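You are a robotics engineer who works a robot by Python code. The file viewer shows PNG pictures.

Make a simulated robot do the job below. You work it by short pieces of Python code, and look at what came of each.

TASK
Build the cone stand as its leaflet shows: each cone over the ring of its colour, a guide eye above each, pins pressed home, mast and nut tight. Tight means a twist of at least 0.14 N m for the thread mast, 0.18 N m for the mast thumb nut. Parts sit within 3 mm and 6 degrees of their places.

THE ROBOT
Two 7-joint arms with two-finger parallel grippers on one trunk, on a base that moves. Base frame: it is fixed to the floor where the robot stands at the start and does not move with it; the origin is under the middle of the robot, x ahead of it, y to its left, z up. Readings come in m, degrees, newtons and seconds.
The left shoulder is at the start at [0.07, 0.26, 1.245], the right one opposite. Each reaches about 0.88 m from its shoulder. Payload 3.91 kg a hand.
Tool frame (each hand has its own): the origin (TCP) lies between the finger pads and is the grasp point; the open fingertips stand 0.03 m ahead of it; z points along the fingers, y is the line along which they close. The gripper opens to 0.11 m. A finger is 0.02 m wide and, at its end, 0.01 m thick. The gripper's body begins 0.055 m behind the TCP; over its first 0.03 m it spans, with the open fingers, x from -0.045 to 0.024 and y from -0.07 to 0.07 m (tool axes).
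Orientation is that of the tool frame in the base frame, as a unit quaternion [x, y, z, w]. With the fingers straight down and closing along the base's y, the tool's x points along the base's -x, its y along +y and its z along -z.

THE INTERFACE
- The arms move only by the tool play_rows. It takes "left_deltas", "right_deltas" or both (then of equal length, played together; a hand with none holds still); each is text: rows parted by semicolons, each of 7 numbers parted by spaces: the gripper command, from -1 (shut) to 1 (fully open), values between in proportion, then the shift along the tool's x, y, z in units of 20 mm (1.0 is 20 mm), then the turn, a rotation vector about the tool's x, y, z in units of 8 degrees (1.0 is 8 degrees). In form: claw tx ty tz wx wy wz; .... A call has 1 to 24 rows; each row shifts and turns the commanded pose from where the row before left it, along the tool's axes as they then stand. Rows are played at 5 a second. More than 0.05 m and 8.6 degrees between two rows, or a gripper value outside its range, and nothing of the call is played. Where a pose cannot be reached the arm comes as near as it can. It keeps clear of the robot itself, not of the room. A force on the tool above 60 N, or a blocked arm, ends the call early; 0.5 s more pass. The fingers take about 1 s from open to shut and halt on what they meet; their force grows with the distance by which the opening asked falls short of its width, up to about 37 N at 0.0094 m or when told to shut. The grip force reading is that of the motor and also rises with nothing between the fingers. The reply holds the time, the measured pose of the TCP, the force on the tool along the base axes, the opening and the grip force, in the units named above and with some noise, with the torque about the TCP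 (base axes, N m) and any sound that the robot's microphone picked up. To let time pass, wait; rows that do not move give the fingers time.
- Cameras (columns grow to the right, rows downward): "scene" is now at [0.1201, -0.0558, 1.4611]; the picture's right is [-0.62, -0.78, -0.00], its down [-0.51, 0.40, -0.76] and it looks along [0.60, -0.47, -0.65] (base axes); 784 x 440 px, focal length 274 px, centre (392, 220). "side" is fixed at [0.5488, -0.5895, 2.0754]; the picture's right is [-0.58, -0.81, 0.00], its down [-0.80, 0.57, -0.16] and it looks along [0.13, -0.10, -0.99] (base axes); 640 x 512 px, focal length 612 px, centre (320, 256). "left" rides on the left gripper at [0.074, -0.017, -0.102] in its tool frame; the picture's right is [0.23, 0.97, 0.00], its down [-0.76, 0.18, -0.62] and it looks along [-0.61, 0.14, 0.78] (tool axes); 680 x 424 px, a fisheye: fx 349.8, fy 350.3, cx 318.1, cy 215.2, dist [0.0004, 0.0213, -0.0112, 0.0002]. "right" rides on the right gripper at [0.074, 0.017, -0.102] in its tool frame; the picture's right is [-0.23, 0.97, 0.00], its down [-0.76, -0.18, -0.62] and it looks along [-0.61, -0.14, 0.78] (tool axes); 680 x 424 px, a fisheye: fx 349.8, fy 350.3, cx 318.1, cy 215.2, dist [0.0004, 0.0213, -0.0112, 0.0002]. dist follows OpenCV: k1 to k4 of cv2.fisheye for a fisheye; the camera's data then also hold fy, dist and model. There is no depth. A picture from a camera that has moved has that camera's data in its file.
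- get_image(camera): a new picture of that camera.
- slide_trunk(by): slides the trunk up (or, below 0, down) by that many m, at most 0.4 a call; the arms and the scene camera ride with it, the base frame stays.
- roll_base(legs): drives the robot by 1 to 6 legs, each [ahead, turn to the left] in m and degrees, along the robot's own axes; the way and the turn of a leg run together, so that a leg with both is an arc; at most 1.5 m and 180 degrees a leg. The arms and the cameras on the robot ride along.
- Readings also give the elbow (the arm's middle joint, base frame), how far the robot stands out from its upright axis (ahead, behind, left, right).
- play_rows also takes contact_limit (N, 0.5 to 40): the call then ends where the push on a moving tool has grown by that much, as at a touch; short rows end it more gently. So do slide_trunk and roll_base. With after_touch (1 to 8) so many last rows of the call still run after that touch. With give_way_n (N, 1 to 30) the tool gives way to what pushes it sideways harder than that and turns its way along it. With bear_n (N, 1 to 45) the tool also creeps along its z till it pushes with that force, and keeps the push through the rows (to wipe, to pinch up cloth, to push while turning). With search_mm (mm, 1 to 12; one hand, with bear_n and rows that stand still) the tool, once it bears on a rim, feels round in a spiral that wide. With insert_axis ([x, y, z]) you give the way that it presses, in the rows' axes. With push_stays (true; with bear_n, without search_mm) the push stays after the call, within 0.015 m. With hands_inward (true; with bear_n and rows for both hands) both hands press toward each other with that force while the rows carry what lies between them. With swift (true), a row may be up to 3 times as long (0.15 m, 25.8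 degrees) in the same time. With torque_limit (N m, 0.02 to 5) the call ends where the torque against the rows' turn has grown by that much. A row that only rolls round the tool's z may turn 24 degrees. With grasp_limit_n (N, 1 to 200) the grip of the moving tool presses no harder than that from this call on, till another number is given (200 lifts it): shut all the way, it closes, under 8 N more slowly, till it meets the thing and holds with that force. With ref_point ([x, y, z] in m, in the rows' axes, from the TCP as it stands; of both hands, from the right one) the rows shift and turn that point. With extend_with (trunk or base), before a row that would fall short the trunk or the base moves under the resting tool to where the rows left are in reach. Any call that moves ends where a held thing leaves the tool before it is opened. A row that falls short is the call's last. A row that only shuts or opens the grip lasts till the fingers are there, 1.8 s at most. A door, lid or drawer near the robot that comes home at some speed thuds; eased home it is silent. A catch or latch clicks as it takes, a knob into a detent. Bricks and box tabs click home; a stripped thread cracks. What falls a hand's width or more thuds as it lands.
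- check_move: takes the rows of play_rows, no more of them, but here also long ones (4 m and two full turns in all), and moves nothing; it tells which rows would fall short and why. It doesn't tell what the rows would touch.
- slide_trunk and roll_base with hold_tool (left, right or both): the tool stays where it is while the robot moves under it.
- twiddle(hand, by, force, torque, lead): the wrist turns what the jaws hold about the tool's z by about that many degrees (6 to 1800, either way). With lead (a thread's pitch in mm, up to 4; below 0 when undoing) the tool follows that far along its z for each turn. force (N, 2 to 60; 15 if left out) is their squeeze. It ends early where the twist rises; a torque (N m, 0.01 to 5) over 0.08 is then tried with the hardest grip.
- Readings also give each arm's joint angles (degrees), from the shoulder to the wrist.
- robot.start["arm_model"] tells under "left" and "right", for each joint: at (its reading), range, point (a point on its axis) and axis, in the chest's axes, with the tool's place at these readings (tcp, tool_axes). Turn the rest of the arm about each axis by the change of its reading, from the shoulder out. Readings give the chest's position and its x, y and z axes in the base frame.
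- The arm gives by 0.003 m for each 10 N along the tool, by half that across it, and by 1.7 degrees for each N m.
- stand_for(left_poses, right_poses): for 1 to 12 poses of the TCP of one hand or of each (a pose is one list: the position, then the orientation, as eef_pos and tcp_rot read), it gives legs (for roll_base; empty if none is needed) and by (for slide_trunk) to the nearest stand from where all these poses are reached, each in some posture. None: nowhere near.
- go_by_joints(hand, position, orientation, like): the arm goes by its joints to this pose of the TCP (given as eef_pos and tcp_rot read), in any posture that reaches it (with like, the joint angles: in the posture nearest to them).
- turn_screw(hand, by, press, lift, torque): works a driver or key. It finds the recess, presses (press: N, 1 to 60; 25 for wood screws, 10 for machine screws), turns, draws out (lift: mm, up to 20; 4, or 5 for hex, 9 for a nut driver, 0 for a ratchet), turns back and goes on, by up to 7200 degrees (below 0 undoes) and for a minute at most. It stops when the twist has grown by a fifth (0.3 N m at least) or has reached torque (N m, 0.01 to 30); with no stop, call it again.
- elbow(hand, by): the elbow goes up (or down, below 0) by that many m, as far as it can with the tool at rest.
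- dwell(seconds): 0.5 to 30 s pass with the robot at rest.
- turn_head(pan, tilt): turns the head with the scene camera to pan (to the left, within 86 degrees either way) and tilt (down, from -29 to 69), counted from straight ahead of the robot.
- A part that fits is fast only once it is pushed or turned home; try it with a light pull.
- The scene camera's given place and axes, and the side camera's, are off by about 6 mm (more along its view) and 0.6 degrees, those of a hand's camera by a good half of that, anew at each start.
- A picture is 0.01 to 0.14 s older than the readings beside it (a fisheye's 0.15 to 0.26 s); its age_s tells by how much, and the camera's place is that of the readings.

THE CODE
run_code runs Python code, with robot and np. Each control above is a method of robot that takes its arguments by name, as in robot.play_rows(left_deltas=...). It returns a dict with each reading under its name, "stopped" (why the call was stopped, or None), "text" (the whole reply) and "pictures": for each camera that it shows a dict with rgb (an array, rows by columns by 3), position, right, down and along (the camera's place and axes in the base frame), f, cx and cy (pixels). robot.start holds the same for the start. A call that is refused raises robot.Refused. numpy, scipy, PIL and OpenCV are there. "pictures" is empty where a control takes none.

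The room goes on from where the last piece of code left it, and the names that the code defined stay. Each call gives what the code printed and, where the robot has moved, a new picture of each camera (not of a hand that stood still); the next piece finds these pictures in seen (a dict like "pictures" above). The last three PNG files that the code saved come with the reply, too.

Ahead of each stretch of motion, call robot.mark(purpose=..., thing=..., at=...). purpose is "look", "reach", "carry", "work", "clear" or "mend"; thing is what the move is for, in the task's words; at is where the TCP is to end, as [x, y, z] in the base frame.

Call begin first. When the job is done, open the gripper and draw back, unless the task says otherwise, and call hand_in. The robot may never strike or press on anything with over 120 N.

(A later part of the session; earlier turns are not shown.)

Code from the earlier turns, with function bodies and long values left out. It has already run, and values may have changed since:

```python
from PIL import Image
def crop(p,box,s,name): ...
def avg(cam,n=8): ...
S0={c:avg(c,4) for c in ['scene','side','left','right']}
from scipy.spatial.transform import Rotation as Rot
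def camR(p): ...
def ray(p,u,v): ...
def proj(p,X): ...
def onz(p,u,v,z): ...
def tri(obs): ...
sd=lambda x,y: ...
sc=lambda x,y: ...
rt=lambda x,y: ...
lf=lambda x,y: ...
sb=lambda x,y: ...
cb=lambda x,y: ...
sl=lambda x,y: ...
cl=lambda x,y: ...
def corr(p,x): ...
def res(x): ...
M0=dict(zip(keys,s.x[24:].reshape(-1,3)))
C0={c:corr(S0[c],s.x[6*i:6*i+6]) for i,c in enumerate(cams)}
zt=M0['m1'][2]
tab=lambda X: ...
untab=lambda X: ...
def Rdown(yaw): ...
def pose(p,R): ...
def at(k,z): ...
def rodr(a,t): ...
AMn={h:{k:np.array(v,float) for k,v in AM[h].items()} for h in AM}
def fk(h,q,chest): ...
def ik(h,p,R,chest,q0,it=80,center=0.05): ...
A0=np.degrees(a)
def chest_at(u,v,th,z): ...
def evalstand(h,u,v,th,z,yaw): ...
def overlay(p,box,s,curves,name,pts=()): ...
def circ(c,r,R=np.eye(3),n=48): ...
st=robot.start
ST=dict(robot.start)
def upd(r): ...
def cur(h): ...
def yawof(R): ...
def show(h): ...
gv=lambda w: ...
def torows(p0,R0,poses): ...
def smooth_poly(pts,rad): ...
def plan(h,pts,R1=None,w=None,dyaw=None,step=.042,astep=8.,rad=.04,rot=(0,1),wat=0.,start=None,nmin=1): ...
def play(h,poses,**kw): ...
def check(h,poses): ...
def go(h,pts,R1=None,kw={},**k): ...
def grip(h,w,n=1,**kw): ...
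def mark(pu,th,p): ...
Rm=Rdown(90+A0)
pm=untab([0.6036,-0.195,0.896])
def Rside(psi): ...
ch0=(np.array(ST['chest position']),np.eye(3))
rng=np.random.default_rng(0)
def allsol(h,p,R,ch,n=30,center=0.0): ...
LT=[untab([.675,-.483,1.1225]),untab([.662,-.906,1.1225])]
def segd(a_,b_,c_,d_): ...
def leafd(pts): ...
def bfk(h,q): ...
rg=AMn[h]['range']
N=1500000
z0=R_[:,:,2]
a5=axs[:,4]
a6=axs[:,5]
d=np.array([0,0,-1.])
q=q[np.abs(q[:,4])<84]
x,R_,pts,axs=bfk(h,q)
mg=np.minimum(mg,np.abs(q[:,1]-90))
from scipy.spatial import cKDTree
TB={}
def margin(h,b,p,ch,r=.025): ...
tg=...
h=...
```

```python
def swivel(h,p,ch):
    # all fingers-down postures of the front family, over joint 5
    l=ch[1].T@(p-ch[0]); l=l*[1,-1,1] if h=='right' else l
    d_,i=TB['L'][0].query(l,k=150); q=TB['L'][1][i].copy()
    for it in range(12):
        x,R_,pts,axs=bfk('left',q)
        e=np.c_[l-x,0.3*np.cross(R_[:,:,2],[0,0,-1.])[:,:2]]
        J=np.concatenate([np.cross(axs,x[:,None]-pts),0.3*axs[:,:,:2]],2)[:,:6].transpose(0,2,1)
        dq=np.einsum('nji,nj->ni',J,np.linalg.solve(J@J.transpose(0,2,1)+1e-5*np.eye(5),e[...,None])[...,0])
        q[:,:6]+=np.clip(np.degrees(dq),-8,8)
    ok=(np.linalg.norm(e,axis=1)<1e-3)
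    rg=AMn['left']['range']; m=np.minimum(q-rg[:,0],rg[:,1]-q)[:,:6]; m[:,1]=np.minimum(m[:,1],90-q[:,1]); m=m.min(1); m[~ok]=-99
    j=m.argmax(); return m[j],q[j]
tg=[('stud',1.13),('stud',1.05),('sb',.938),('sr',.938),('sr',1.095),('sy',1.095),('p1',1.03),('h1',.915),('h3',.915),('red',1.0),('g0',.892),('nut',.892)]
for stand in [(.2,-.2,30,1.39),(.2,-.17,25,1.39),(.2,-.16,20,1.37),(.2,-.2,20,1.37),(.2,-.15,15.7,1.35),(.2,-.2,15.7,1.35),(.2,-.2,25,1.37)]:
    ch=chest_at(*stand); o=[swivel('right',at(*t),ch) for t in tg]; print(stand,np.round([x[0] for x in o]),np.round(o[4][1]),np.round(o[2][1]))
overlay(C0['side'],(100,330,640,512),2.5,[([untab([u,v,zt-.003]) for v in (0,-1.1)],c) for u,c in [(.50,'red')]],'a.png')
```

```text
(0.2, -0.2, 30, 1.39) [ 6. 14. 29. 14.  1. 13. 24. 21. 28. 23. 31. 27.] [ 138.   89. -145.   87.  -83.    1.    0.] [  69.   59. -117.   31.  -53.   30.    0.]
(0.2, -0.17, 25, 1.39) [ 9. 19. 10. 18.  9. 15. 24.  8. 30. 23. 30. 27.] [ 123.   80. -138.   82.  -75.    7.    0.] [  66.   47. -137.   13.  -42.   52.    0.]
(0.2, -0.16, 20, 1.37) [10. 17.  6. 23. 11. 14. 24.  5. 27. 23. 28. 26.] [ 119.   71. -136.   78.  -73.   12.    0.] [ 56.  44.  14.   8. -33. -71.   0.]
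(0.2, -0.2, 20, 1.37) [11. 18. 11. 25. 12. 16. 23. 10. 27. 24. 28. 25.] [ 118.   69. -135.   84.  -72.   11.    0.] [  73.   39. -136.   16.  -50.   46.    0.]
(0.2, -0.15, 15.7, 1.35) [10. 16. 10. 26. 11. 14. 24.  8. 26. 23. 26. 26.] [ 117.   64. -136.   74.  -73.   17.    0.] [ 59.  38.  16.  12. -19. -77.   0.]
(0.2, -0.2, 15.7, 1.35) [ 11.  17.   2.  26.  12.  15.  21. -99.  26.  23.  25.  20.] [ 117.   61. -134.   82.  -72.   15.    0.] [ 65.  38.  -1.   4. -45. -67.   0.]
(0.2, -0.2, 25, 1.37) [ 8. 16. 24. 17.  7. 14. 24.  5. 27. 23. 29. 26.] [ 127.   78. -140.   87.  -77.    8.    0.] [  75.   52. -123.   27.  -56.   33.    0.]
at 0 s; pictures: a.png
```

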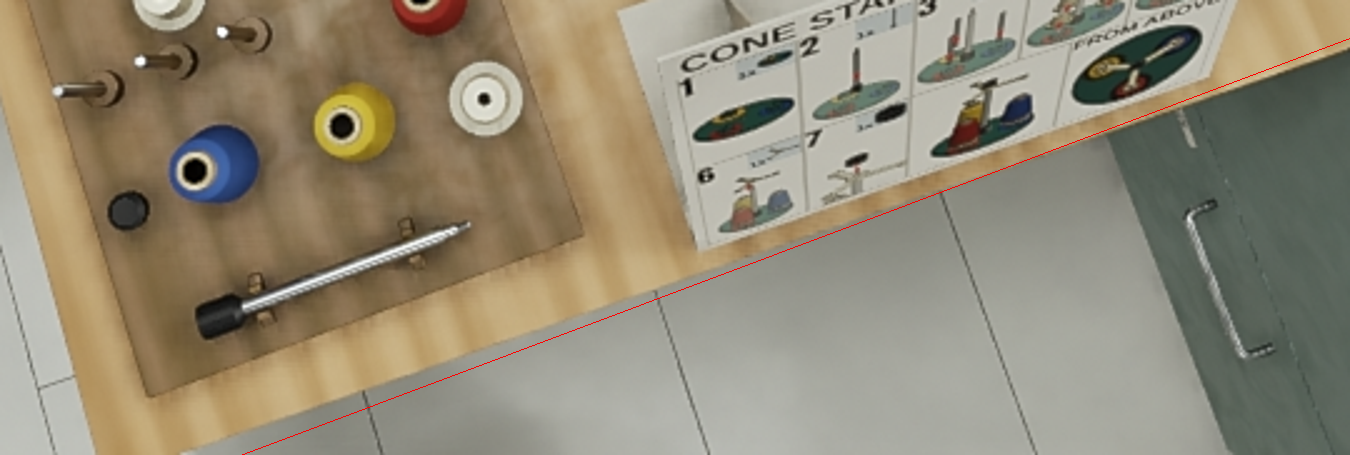

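```python
mark('reach','thread mast',cur('left')[0]+[0,0,.125])
r=upd(robot.slide_trunk(by=0.125)); print(r['text'])
mark('look','room for the turn toward the bench',cur('right')[0])
r=upd(robot.turn_head(pan=-86,tilt=25)); print(r['text'])
```

```text
time_s: 2.1
left_eef_pos: [0.4531, -0.0594, 1.3343]
left_tcp_rot: [0.0, 1.0, 0.002, 0.0]
left_wrist_force: [0.5, -0.5, -0.8]
left_torque: [0.0, -0.01, 0.0]
left_opening: 0.11
left_grip_force: 0.1
left_joint angles: [143.0, -11.3, -121.6, 89.9, -44.0, 51.6, -161.8]
left_elbow: [0.3028, 0.1596, 1.654]
right_eef_pos: [0.3181, -0.4438, 1.3164]
right_tcp_rot: [0.0, 1.0, 0.0, 0.0]
right_wrist_force: [-0.3, -0.3, -0.3]
right_torque: [-0.01, -0.01, 0.03]
right_opening: 0.1102
right_grip_force: 0.0
right_joint angles: [1.9, 129.9, 12.1, 133.2, -68.1, 36.9, 144.3]
right_elbow: [0.0916, -0.5453, 1.618]
trunk travel left (down, up): [-0.88, 0.06]
robot x, y, heading: [-0.0015, 0.0006, 0.2]
stands out: [0.505, 0.284, 0.327, 0.63]
chest position: [-0.0006, -0.0007, 1.3698]
chest axes: [[1.0, 0.0, -0.0004], [0.0, 1.0, 0.0005], [0.0004, -0.0005, 1.0]]
head pan, tilt: [-38.4, 40.4]
time_s: 3.7
left_eef_pos: [0.4535, -0.0591, 1.3353]
left_tcp_rot: [0.0, 1.0, 0.002, 0.0]
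left_wrist_force: [0.2, 0.1, -1.3]
left_torque: [0.02, -0.02, -0.03]
left_opening: 0.11
left_grip_force: 0.1
left_joint angles: [143.0, -11.3, -121.6, 89.8, -44.0, 51.8, -161.8]
left_elbow: [0.302, 0.1569, 1.6548]
right_eef_pos: [0.3175, -0.4443, 1.316]
right_tcp_rot: [0.0, 1.0, 0.0, 0.0]
right_wrist_force: [0.5, 0.2, -1.1]
right_torque: [-0.01, 0.0, -0.05]
right_opening: 0.1102
right_grip_force: 0.0
right_joint angles: [2.0, 129.9, 12.1, 133.2, -68.2, 37.0, 144.3]
right_elbow: [0.0941, -0.5481, 1.6193]
trunk travel left (down, up): [-0.88, 0.06]
robot x, y, heading: [-0.0015, 0.0006, 0.2]
stands out: [0.504, 0.284, 0.327, 0.63]
chest position: [-0.0009, -0.0004, 1.3698]
chest axes: [[1.0, 0.0, -0.0001], [0.0, 1.0, 0.0002], [0.0001, -0.0002, 1.0]]
head pan, tilt: [-85.9, 25.0]
at 4 s; pictures: scene, right, left, side
```

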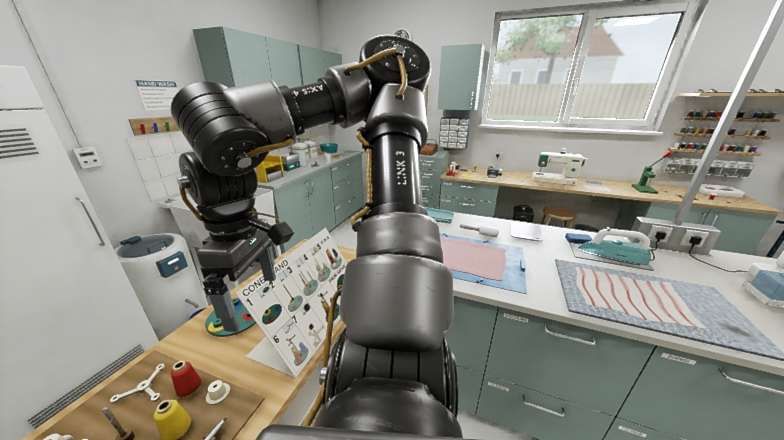

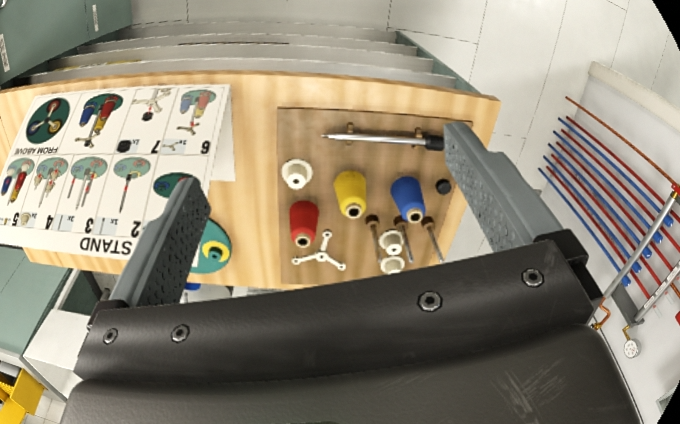

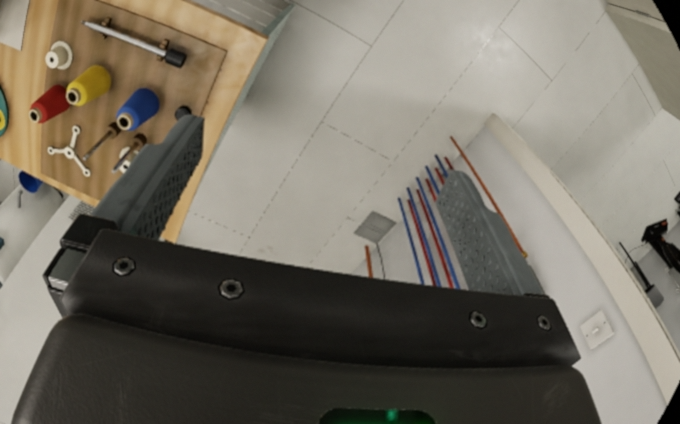

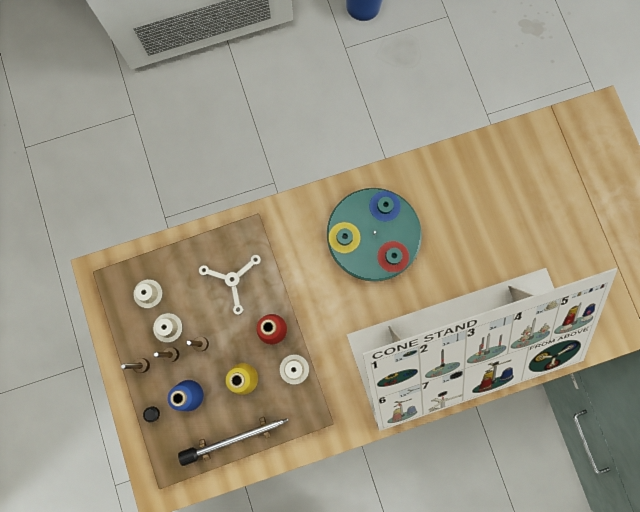

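```python
S1={c:avg(c,3) for c in ['scene','left','right']}
for h in ['left','right']:
    p,R=cur(h); print(h,R.T@(S1[h]['position']-p)); print((R.T@camR(S1[h])).T)
    p=np.array(st[h+'_eef_pos']);R=Rot.from_quat(st[h+'_tcp_rot']).as_matrix(); print(h,R.T@(S0[h]['position']-p)); print((R.T@camR(S0[h])).T)
print(ST['left_tcp_rot'],ST['left_eef_pos'])
im=Image.fromarray(S1['right']['rgb']).crop((0,75,250,280)).rotate(180); im=im.resize((1500,1230),Image.LANCZOS); im.save('a.png')
crop(S1['right'],(265,95,475,290),6,'b.png')
print('pole',tab(onz(S1['scene'],680,245,.9)),'counter',tab(onz(S1['scene'],500,307,.9)),tab(onz(S1['scene'],780,378,.9)))
```

```text
left [ 0.0732 -0.0169 -0.1028]
[[ 0.2275  0.9738  0.0015]
 [-0.7614  0.1789 -0.6232]
 [-0.6071  0.1407  0.7821]]
left [ 0.0737 -0.0155 -0.102 ]
[[ 0.2269  0.9739  0.0009]
 [-0.7615  0.178  -0.6233]
 [-0.6072  0.1407  0.782 ]]
right [ 0.0734  0.0178 -0.1034]
[[-0.2279  0.9737 -0.0009]
 [-0.7625 -0.179  -0.6217]
 [-0.6055 -0.141   0.7833]]
right [ 0.0733  0.0177 -0.1026]
[[-0.2258  0.9742 -0.0007]
 [-0.7621 -0.1771 -0.6228]
 [-0.6068 -0.1401  0.7824]]
[0.0, 1.0, 0.002, 0.0] [0.4535, -0.0591, 1.3353]
pole [-0.899 -1.73   0.9  ] counter [-0.0286 -0.9396  0.9   ] [-0.7537 -0.9088  0.9   ]
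at 4 s; pictures: a.png, b.png
```

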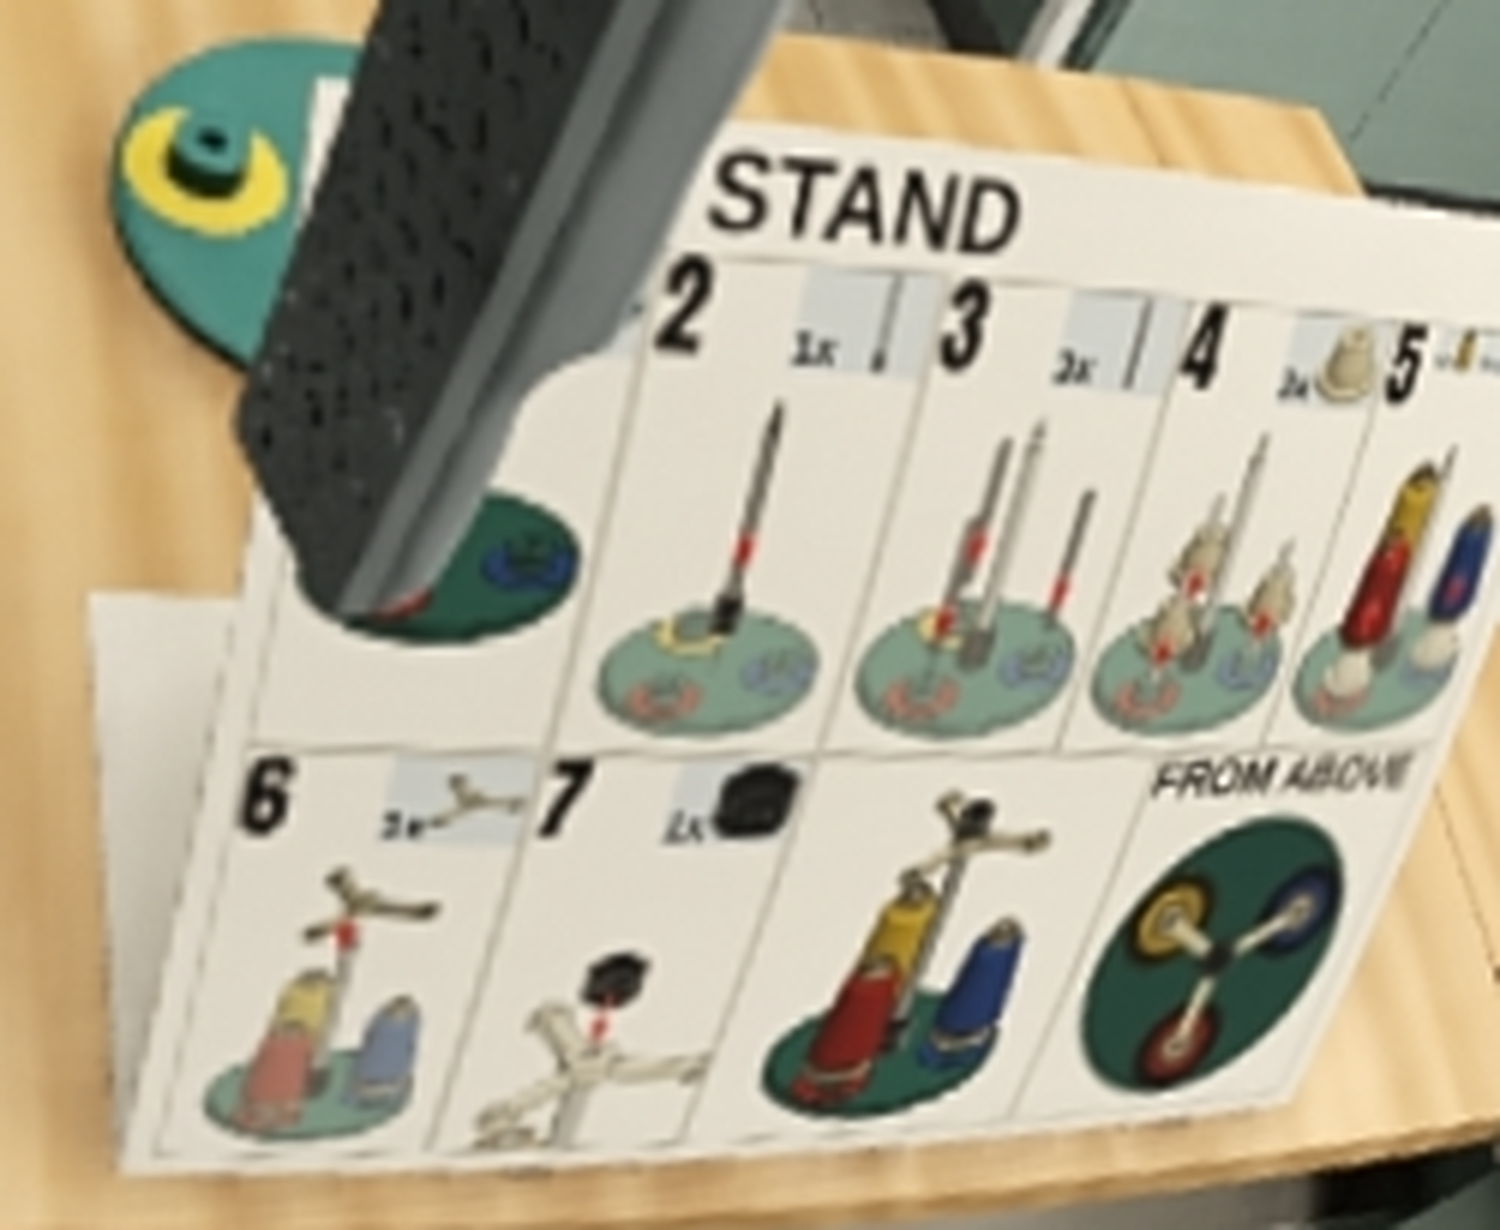

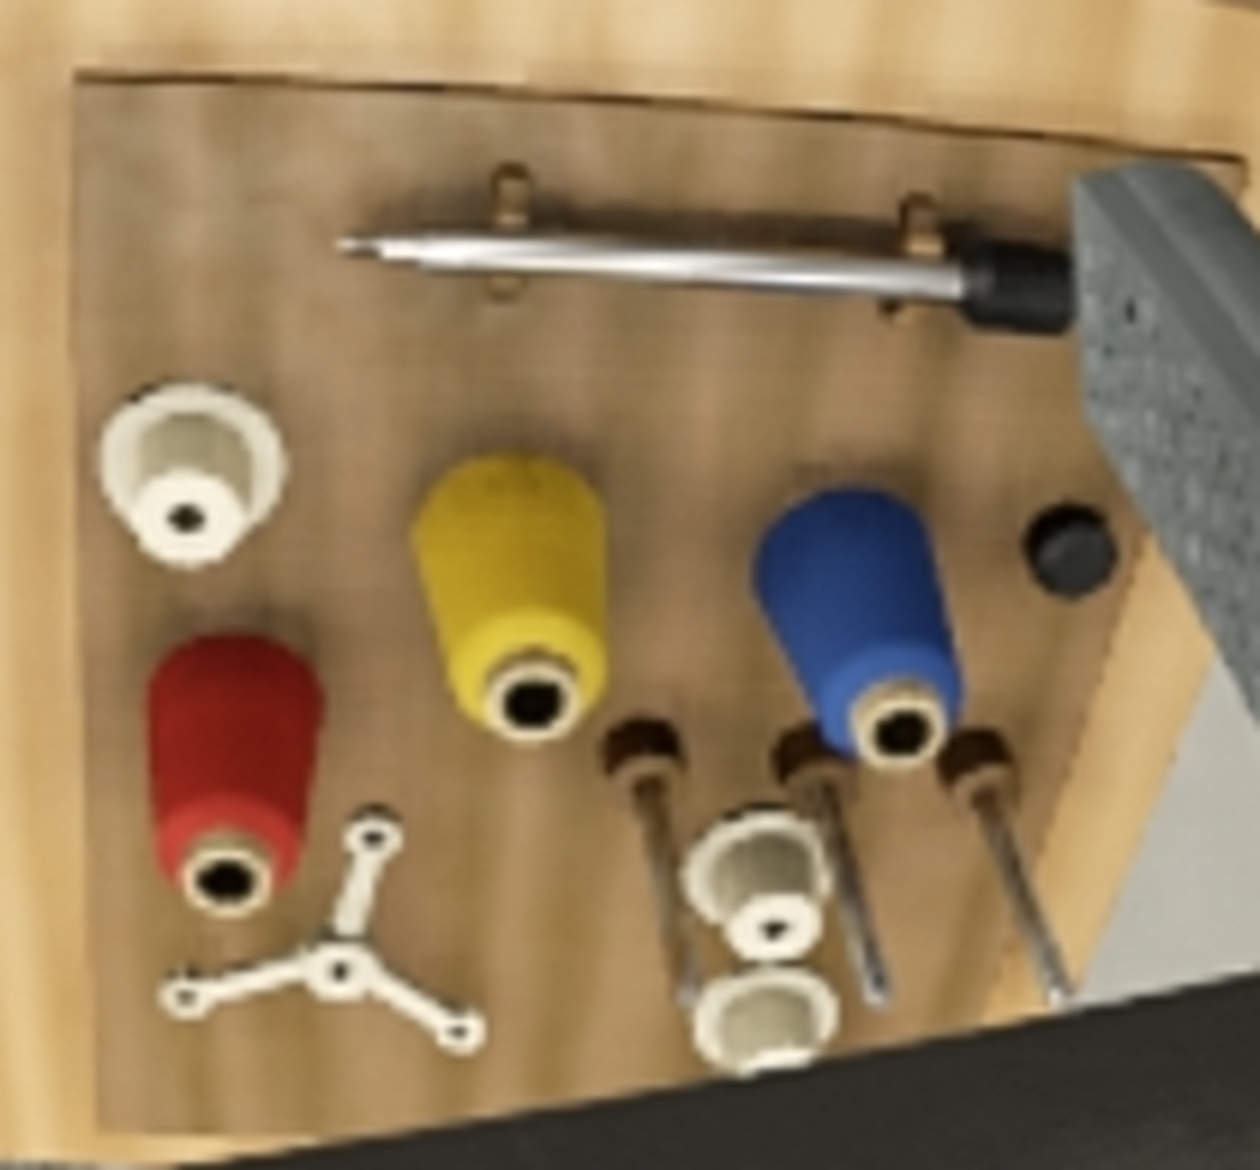

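```python
MT={'left':[],'right':[]}
def note_mount(h,pic):
    p=np.array(ST[h+'_eef_pos']);R=Rot.from_quat(ST[h+'_tcp_rot']).as_matrix()
    MT[h].append((R.T@(pic['position']-p),R.T@camR(pic)))
for h in MT: note_mount(h,S1[h])
mark('reach','thread mast',untab([.487,-.545,1.335]))
upd(robot.turn_head(pan=-38,tilt=48))
for h in MT: note_mount(h,robot.get_image(camera=h)['pictures'][h])
g=untab([.2,-.19,0]); 
r=upd(robot.roll_base(legs=[[0,float(np.degrees(np.arctan2(g[1],g[0])))],[float(np.linalg.norm(g)),0]])); print(r['text'])
for h in MT: note_mount(h,robot.get_image(camera=h)['pictures'][h])
print(tab(ST['chest position']))
for h in MT: print(h,np.array([m[0] for m in MT[h]]))
```

```text
time_s: 10.3
left_eef_pos: [0.3282, -0.6651, 1.3346]
left_tcp_rot: [0.493, 0.87, 0.001, 0.0]
left_wrist_force: [-0.5, 0.7, -0.5]
left_torque: [0.03, 0.01, 0.0]
left_opening: 0.11
left_grip_force: 0.0
left_joint angles: [143.1, -11.3, -121.6, 89.8, -44.0, 51.8, -161.8]
left_elbow: [0.4365, -0.4242, 1.653]
right_eef_pos: [-0.0718, -0.7452, 1.3157]
right_tcp_rot: [0.494, 0.87, 0.0, 0.0]
right_wrist_force: [0.3, -0.4, -0.3]
right_torque: [0.03, -0.04, 0.0]
right_opening: 0.1102
right_grip_force: 0.1
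right_joint angles: [2.1, 129.9, 12.0, 133.1, -68.2, 37.0, 144.1]
right_elbow: [-0.2725, -0.6038, 1.6181]
trunk travel left (down, up): [-0.88, 0.06]
robot x, y, heading: [0.1445, -0.2431, -59.1]
stands out: [0.507, 0.284, 0.327, 0.63]
chest position: [0.1471, -0.2468, 1.3711]
chest axes: [[0.5128, -0.8585, -0.0019], [0.8585, 0.5128, 0.0003], [0.0007, -0.0018, 1.0]]
head pan, tilt: [-38.1, 47.9]
[ 0.2085 -0.1977  1.3711]
left [[ 0.0732 -0.0169 -0.1028]
 [ 0.0732 -0.017  -0.1028]
 [ 0.0732 -0.0169 -0.1022]]
right [[ 0.0734  0.0178 -0.1034]
 [ 0.0734  0.0178 -0.1034]
 [ 0.0727  0.0168 -0.1026]]
at 10 s; pictures: scene, right, left, side
```

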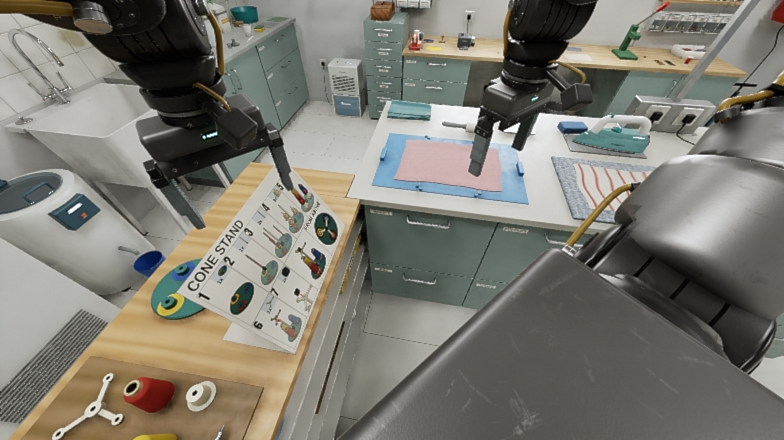

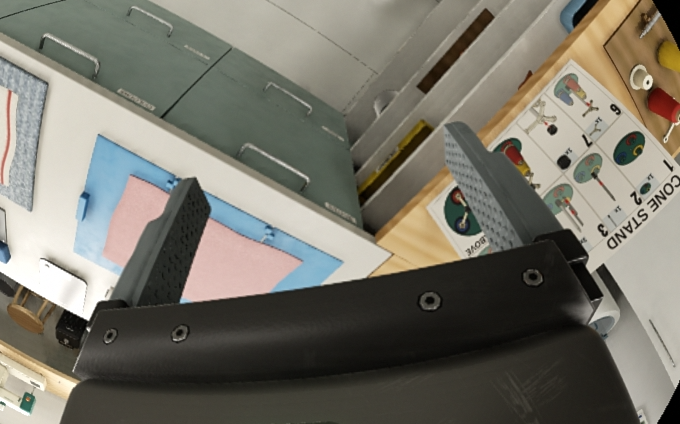

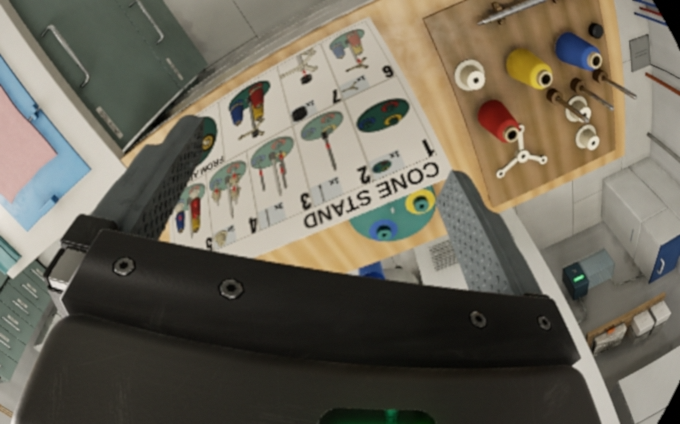

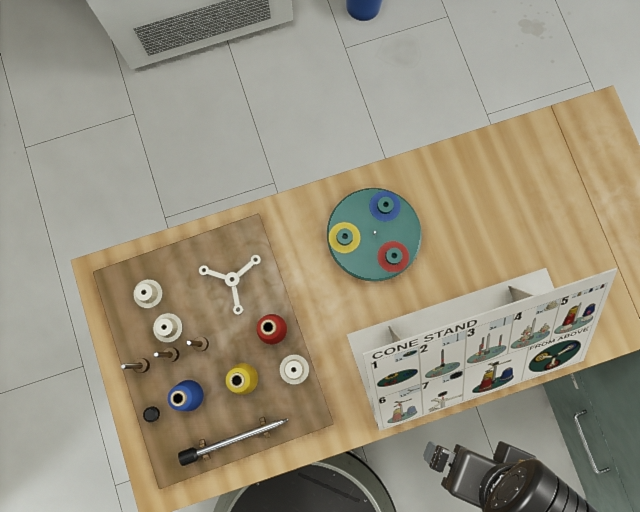

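```python
S2=dict(seen)
for z in [.1,.2,.3]: print(z,[np.round(np.linalg.norm((onz(C0['side'],*uv,z)-np.r_[ST['robot x, y, heading'][:2],0])[:2]),3) for uv in [(396,511),(380,478),(351,453),(215,511)]])
print(seen['left']['position'],ST['left_eef_pos'])
Rm=Rdown(90+A0)
ps=plan('left',[untab([.60,-.24,1.2]),pm+[0,0,.075]],Rm,w=.045,rot=(0,.85),rad=.12); check('left',ps); check('left',ps+[(pm+[0,0,.04],Rm,.045),(pm,Rm,.045)])
def chest(): return (np.array(ST['chest position']),np.array(ST['chest axes']).T)
q=ST['left_joint angles']
for p,R,w in ps:
    q,e,pts=ik('left',p,R,chest(),q,it=15); print(tab(p),np.round(q),round(e,3),tab(pts[3]))
```

```text
0.1 [np.float64(0.288), np.float64(0.287), np.float64(0.283), np.float64(0.285)]
0.2 [np.float64(0.284), np.float64(0.291), np.float64(0.293), np.float64(0.276)]
0.3 [np.float64(0.282), np.float64(0.297), np.float64(0.304), np.float64(0.271)]
[ 0.276  -0.6112  1.4368] [0.3282, -0.6651, 1.3346]
21 left hand would fall short: row 12, 13, 14, 15, 16, 17 (row 12: joint 3, 4 at its end (1 is at the shoulder); short by 0.022 m and 6.0 degrees; another posture of the arm reaches the last pose; with extend_with the robot looks for a place from which the rows are in reach)
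23 left hand would fall short: row 12, 13, 14, 15, 16, 17 (row 12: joint 3, 4 at its end (1 is at the shoulder); short by 0.022 m and 6.0 degrees; another posture of the arm reaches the last pose; with extend_with the robot looks for a place from which the rows are in reach)
[ 0.5003 -0.539   1.3293] [ 136.   -7. -111.   91.  -61.   45. -164.] 0.0 [ 0.577  -0.2947  1.6322]
[ 0.5084 -0.5146  1.3188] [ 134.   -3. -107.   98.  -63.   41. -155.] 0.0 [ 0.6054 -0.283   1.6259]
[ 0.5166 -0.4902  1.3082] [ 133.    1. -106.  104.  -64.   38. -145.] 0.0 [ 0.6275 -0.2689  1.6225]
[ 0.5247 -0.4658  1.2976] [ 132.    5. -105.  110.  -63.   35. -134.] 0.0 [ 0.6474 -0.2546  1.6184]
[ 0.5328 -0.4414  1.2871] [ 131.    8. -105.  116.  -63.   33. -125.] 0.0 [ 0.6658 -0.24    1.6134]
[ 0.541  -0.4169  1.2765] [ 130.   11. -104.  122.  -64.   30. -115.] 0.0 [ 0.6828 -0.2252  1.6075]
[ 0.5491 -0.3925  1.266 ] [ 129.   15. -104.  127.  -64.   28. -106.] 0.0 [ 0.6986 -0.2099  1.601 ]
[ 0.5573 -0.3681  1.2554] [ 128.   18. -104.  132.  -64.   26.  -97.] 0.0 [ 0.7131 -0.1941  1.594 ]
[ 0.5654 -0.3437  1.2448] [ 128.   21. -105.  137.  -64.   24.  -88.] 0.0 [ 0.7263 -0.1775  1.5869]
[ 0.5732 -0.3199  1.2327] [ 127.   25. -106.  141.  -64.   21.  -80.] 0.0 [ 0.7382 -0.1616  1.5789]
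[ 0.5804 -0.2975  1.2179] [ 126.   27. -107.  144.  -64.   18.  -72.] 0.01 [ 0.7488 -0.1481  1.5694]
[ 0.5868 -0.277   1.2002] [ 125.   30. -110.  144.  -64.   14.  -65.] 0.037 [ 0.7591 -0.1369  1.5575]
[ 0.5921 -0.259   1.1798] [ 123.   32. -112.  144.  -64.   10.  -58.] 0.059 [ 0.7695 -0.1288  1.542 ]
[ 0.5963 -0.2437  1.1569] [ 120.   33. -115.  144.  -65.    4.  -51.] 0.074 [ 0.7797 -0.1249  1.5224]
[ 0.5993 -0.2317  1.132 ] [ 116.   34. -118.  144.  -66.   -2.  -45.] 0.081 [ 0.7893 -0.1253  1.4985]
[ 0.6011 -0.2226  1.1058] [ 111.   35. -121.  144.  -67.   -9.  -38.] 0.079 [ 0.7975 -0.1289  1.4705]
[ 0.6019 -0.2162  1.0788] [ 105.   35. -123.  144.  -68.  -15.  -32.] 0.069 [ 0.8038 -0.1334  1.4392]
[ 0.6024 -0.2105  1.05  ] [  99.   35. -124.  144.  -68.  -21.  -27.] 0.052 [ 0.8084 -0.1346  1.4043]
[ 0.603  -0.2028  1.0105] [  90.   37. -124.  144.  -70.  -27.  -32.] 0.019 [ 0.8114 -0.1252  1.3558]
[ 0.6034 -0.1973  0.9829] [  84.   39. -123.  143.  -70.  -31.  -37.] 0.0 [ 0.811  -0.1108  1.3229]
[ 0.6036 -0.195   0.971 ] [  81.   40. -122.  141.  -70.  -33.  -39.] 0.0 [ 0.81   -0.1029  1.309 ]
at 10 s; pictures: scene, side
```

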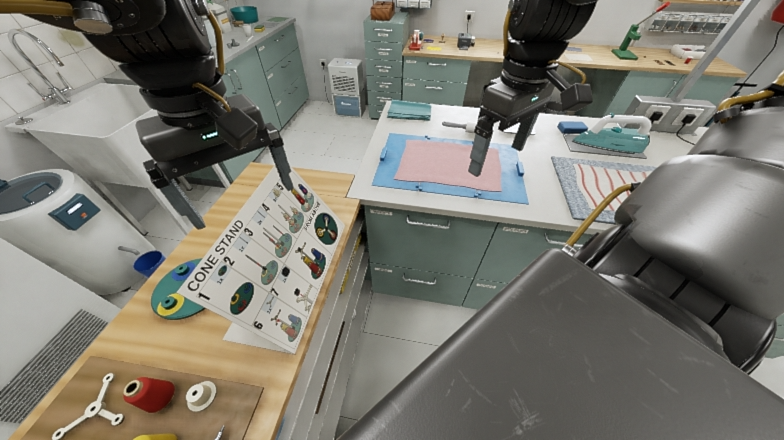

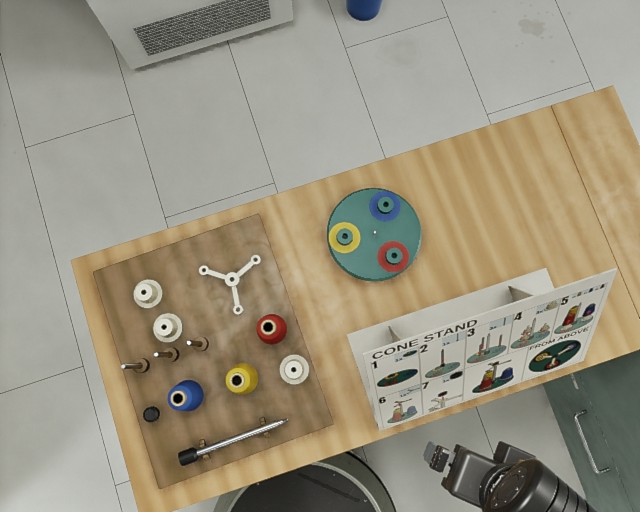

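```python
mark('reach','thread mast',pm)
r=upd(robot.roll_base(legs=[[0,43]])); show('left'); print(ST['robot x, y, heading'])
for h in MT: note_mount(h,robot.get_image(camera=h)['pictures'][h])
for h in MT: print(h,np.array([m[0] for m in MT[h]]))
ps=plan('left',[untab([.605,-.2,1.1]),pm+[0,0,.075]],Rm,w=.045,rot=(0,.75),rad=.1); check('left',ps+[(pm+[0,0,.04],Rm,.045),(pm,Rm,.045)])
q=ST['left_joint angles']
for p,R,w in ps+[(pm,Rm,0)]:
    q,e,pts=ik('left',p,R,chest(),q,it=15); print(tab(p),np.round(q),round(e,3),tab(pts[3]))
```

```text
left t 12.9 stop None p [ 0.5642 -0.4306  1.336 ] yaw -16.3 z [ 0.0003  0.002  -1.    ] F [-1.1, 0.2, -0.6] T [0.01, 0.0, -0.02] open 0.11 0.1 
  q [143.1, -11.4, -121.6, 89.7, -44.0, 51.9, -161.9] elb [ 0.511  -0.038   1.6543]
[0.146, -0.2456, -16.4]
left [[ 0.0732 -0.0169 -0.1028]
 [ 0.0732 -0.017  -0.1028]
 [ 0.0732 -0.0169 -0.1022]
 [ 0.0742 -0.0166 -0.1015]]
right [[ 0.0734  0.0178 -0.1034]
 [ 0.0734  0.0178 -0.1034]
 [ 0.0727  0.0168 -0.1026]
 [ 0.0744  0.0164 -0.1021]]
18 every row is in reach
[ 0.6572 -0.2587  1.325 ] [ 136.   -9. -112.   89.  -61.   46. -165.] 0.0 [ 0.5435 -0.0288  1.6273]
[ 0.6521 -0.2529  1.3029] [ 132.   -8. -109.   92.  -63.   41. -156.] 0.0 [ 0.5608 -0.0194  1.6114]
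[ 0.647  -0.2471  1.2808] [ 129.   -6. -108.   95.  -63.   37. -147.] 0.0 [ 0.573  -0.0126  1.5988]
[ 0.6418 -0.2414  1.2587] [ 126.   -6. -107.   99.  -63.   33. -137.] 0.0 [ 0.5839 -0.0072  1.5858]
[ 0.6367 -0.2356  1.2366] [ 124.   -5. -107.  102.  -63.   29. -128.] 0.0 [ 0.5941 -0.0028  1.5719]
[ 0.6316 -0.2299  1.2145] [ 121.   -4. -108.  104.  -63.   25. -119.] 0.0 [0.6038 0.0006 1.557 ]
[ 0.6265 -0.2241  1.1924] [ 118.   -4. -108.  106.  -63.   22. -110.] 0.0 [0.6129 0.0034 1.5412]
[ 0.6217 -0.2187  1.1701] [ 116.   -4. -108.  108.  -63.   18. -102.] 0.0 [0.6213 0.0054 1.5241]
[ 0.6174 -0.2138  1.1476] [ 113.   -3. -109.  109.  -63.   15.  -94.] 0.0 [0.6292 0.0066 1.5058]
[ 0.6137 -0.2094  1.1249] [ 109.   -3. -110.  110.  -64.   11.  -86.] 0.0 [0.6362 0.0073 1.4861]
[ 0.6106 -0.2057  1.102 ] [ 106.   -3. -111.  110.  -64.    8.  -79.] 0.0 [0.6424 0.0078 1.4652]
[ 0.6081 -0.2026  1.079 ] [ 103.   -3. -112.  110.  -65.    5.  -72.] 0.0 [0.6474 0.0082 1.4431]
[ 0.6058 -0.1994  1.0494] [  98.   -3. -113.  109.  -65.    1.  -69.] 0.0 [0.652  0.0087 1.4141]
[ 0.6041 -0.1966  1.0103] [  92.   -3. -114.  106.  -66.   -4.  -71.] 0.0 [0.6546 0.01   1.3742]
[ 0.6037 -0.1955  0.9828] [  88.   -3. -114.  104.  -67.   -8.  -74.] 0.0 [0.654  0.0118 1.345 ]
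[ 0.6036 -0.195   0.971 ] [  86.   -3. -114.  102.  -67.   -9.  -75.] 0.0 [0.653  0.0129 1.3319]
[ 0.6036 -0.195   0.896 ] [  74.   -2. -114.   92.  -67.  -17.  -86.] 0.0 [0.6374 0.0171 1.2553]
at 13 s; pictures: scene, right, left, side
```

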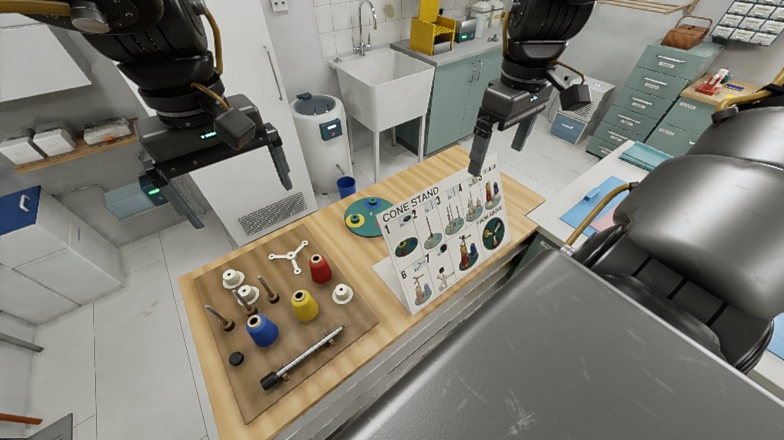

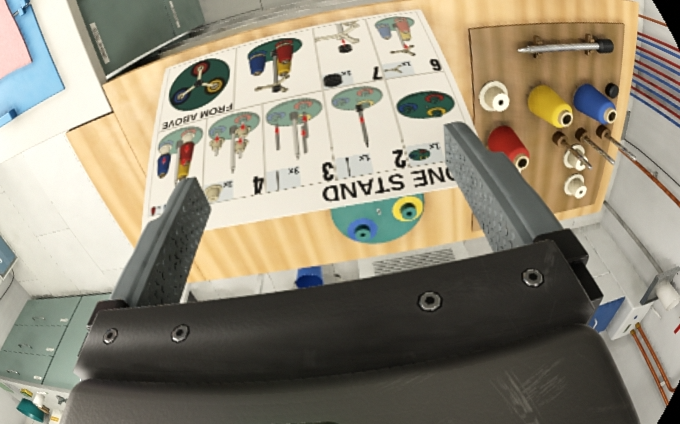

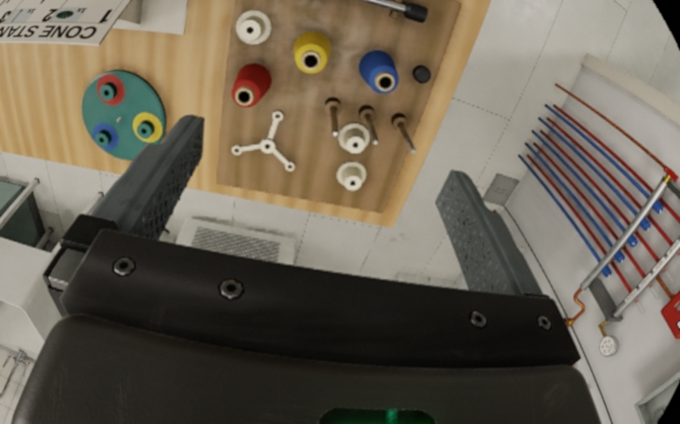

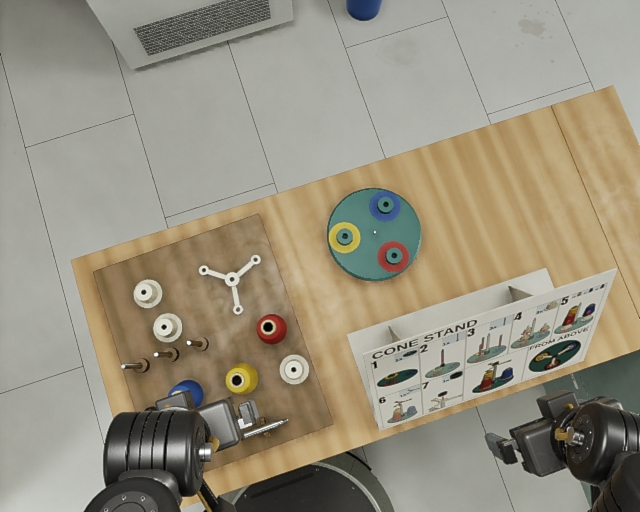

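```python
S3={c:avg(c,3) for c in ['scene','left','right']}
mark('reach','thread mast',pm)
r=play('left',ps); show('left'); print(pm+[0,0,.075], r['pictures'].keys())
def pic(h,n=3):
    p=avg(h,n)
    if h in MT: note_mount(h,p)
    return p
L1=pic('left')
overlay(L1,(100,0,600,330),3,[([M0['tip']+(M0['foot']-M0['tip'])*t for t in np.linspace(0,1,20)],'red')],'a.png',[(M0[k],'lime') for k in ['nut','blu','m4','foot']])
im=Image.fromarray(S3['right']['rgb']).crop((140,0,460,230)).rotate(180); im=im.resize((1600,1150),Image.LANCZOS); im.save('b.png')
```

```text
left t 16.6 stop None p [ 0.5294 -0.3537  0.9707] yaw 74.2 z [ 0.002 -0.006 -1.   ] F [-0.1, -0.5, 0.3] T [-0.01, -0.02, -0.01] open 0.0453 0.0 
  q [92.5, -6.6, -124.3, 103.3, -55.4, -5.3, -71.8] elb [ 0.6522 -0.0077  1.3697]
[ 0.5281 -0.3513  0.971 ] dict_keys([])
at 17 s; pictures: scene, left, side, a.png, b.png
```

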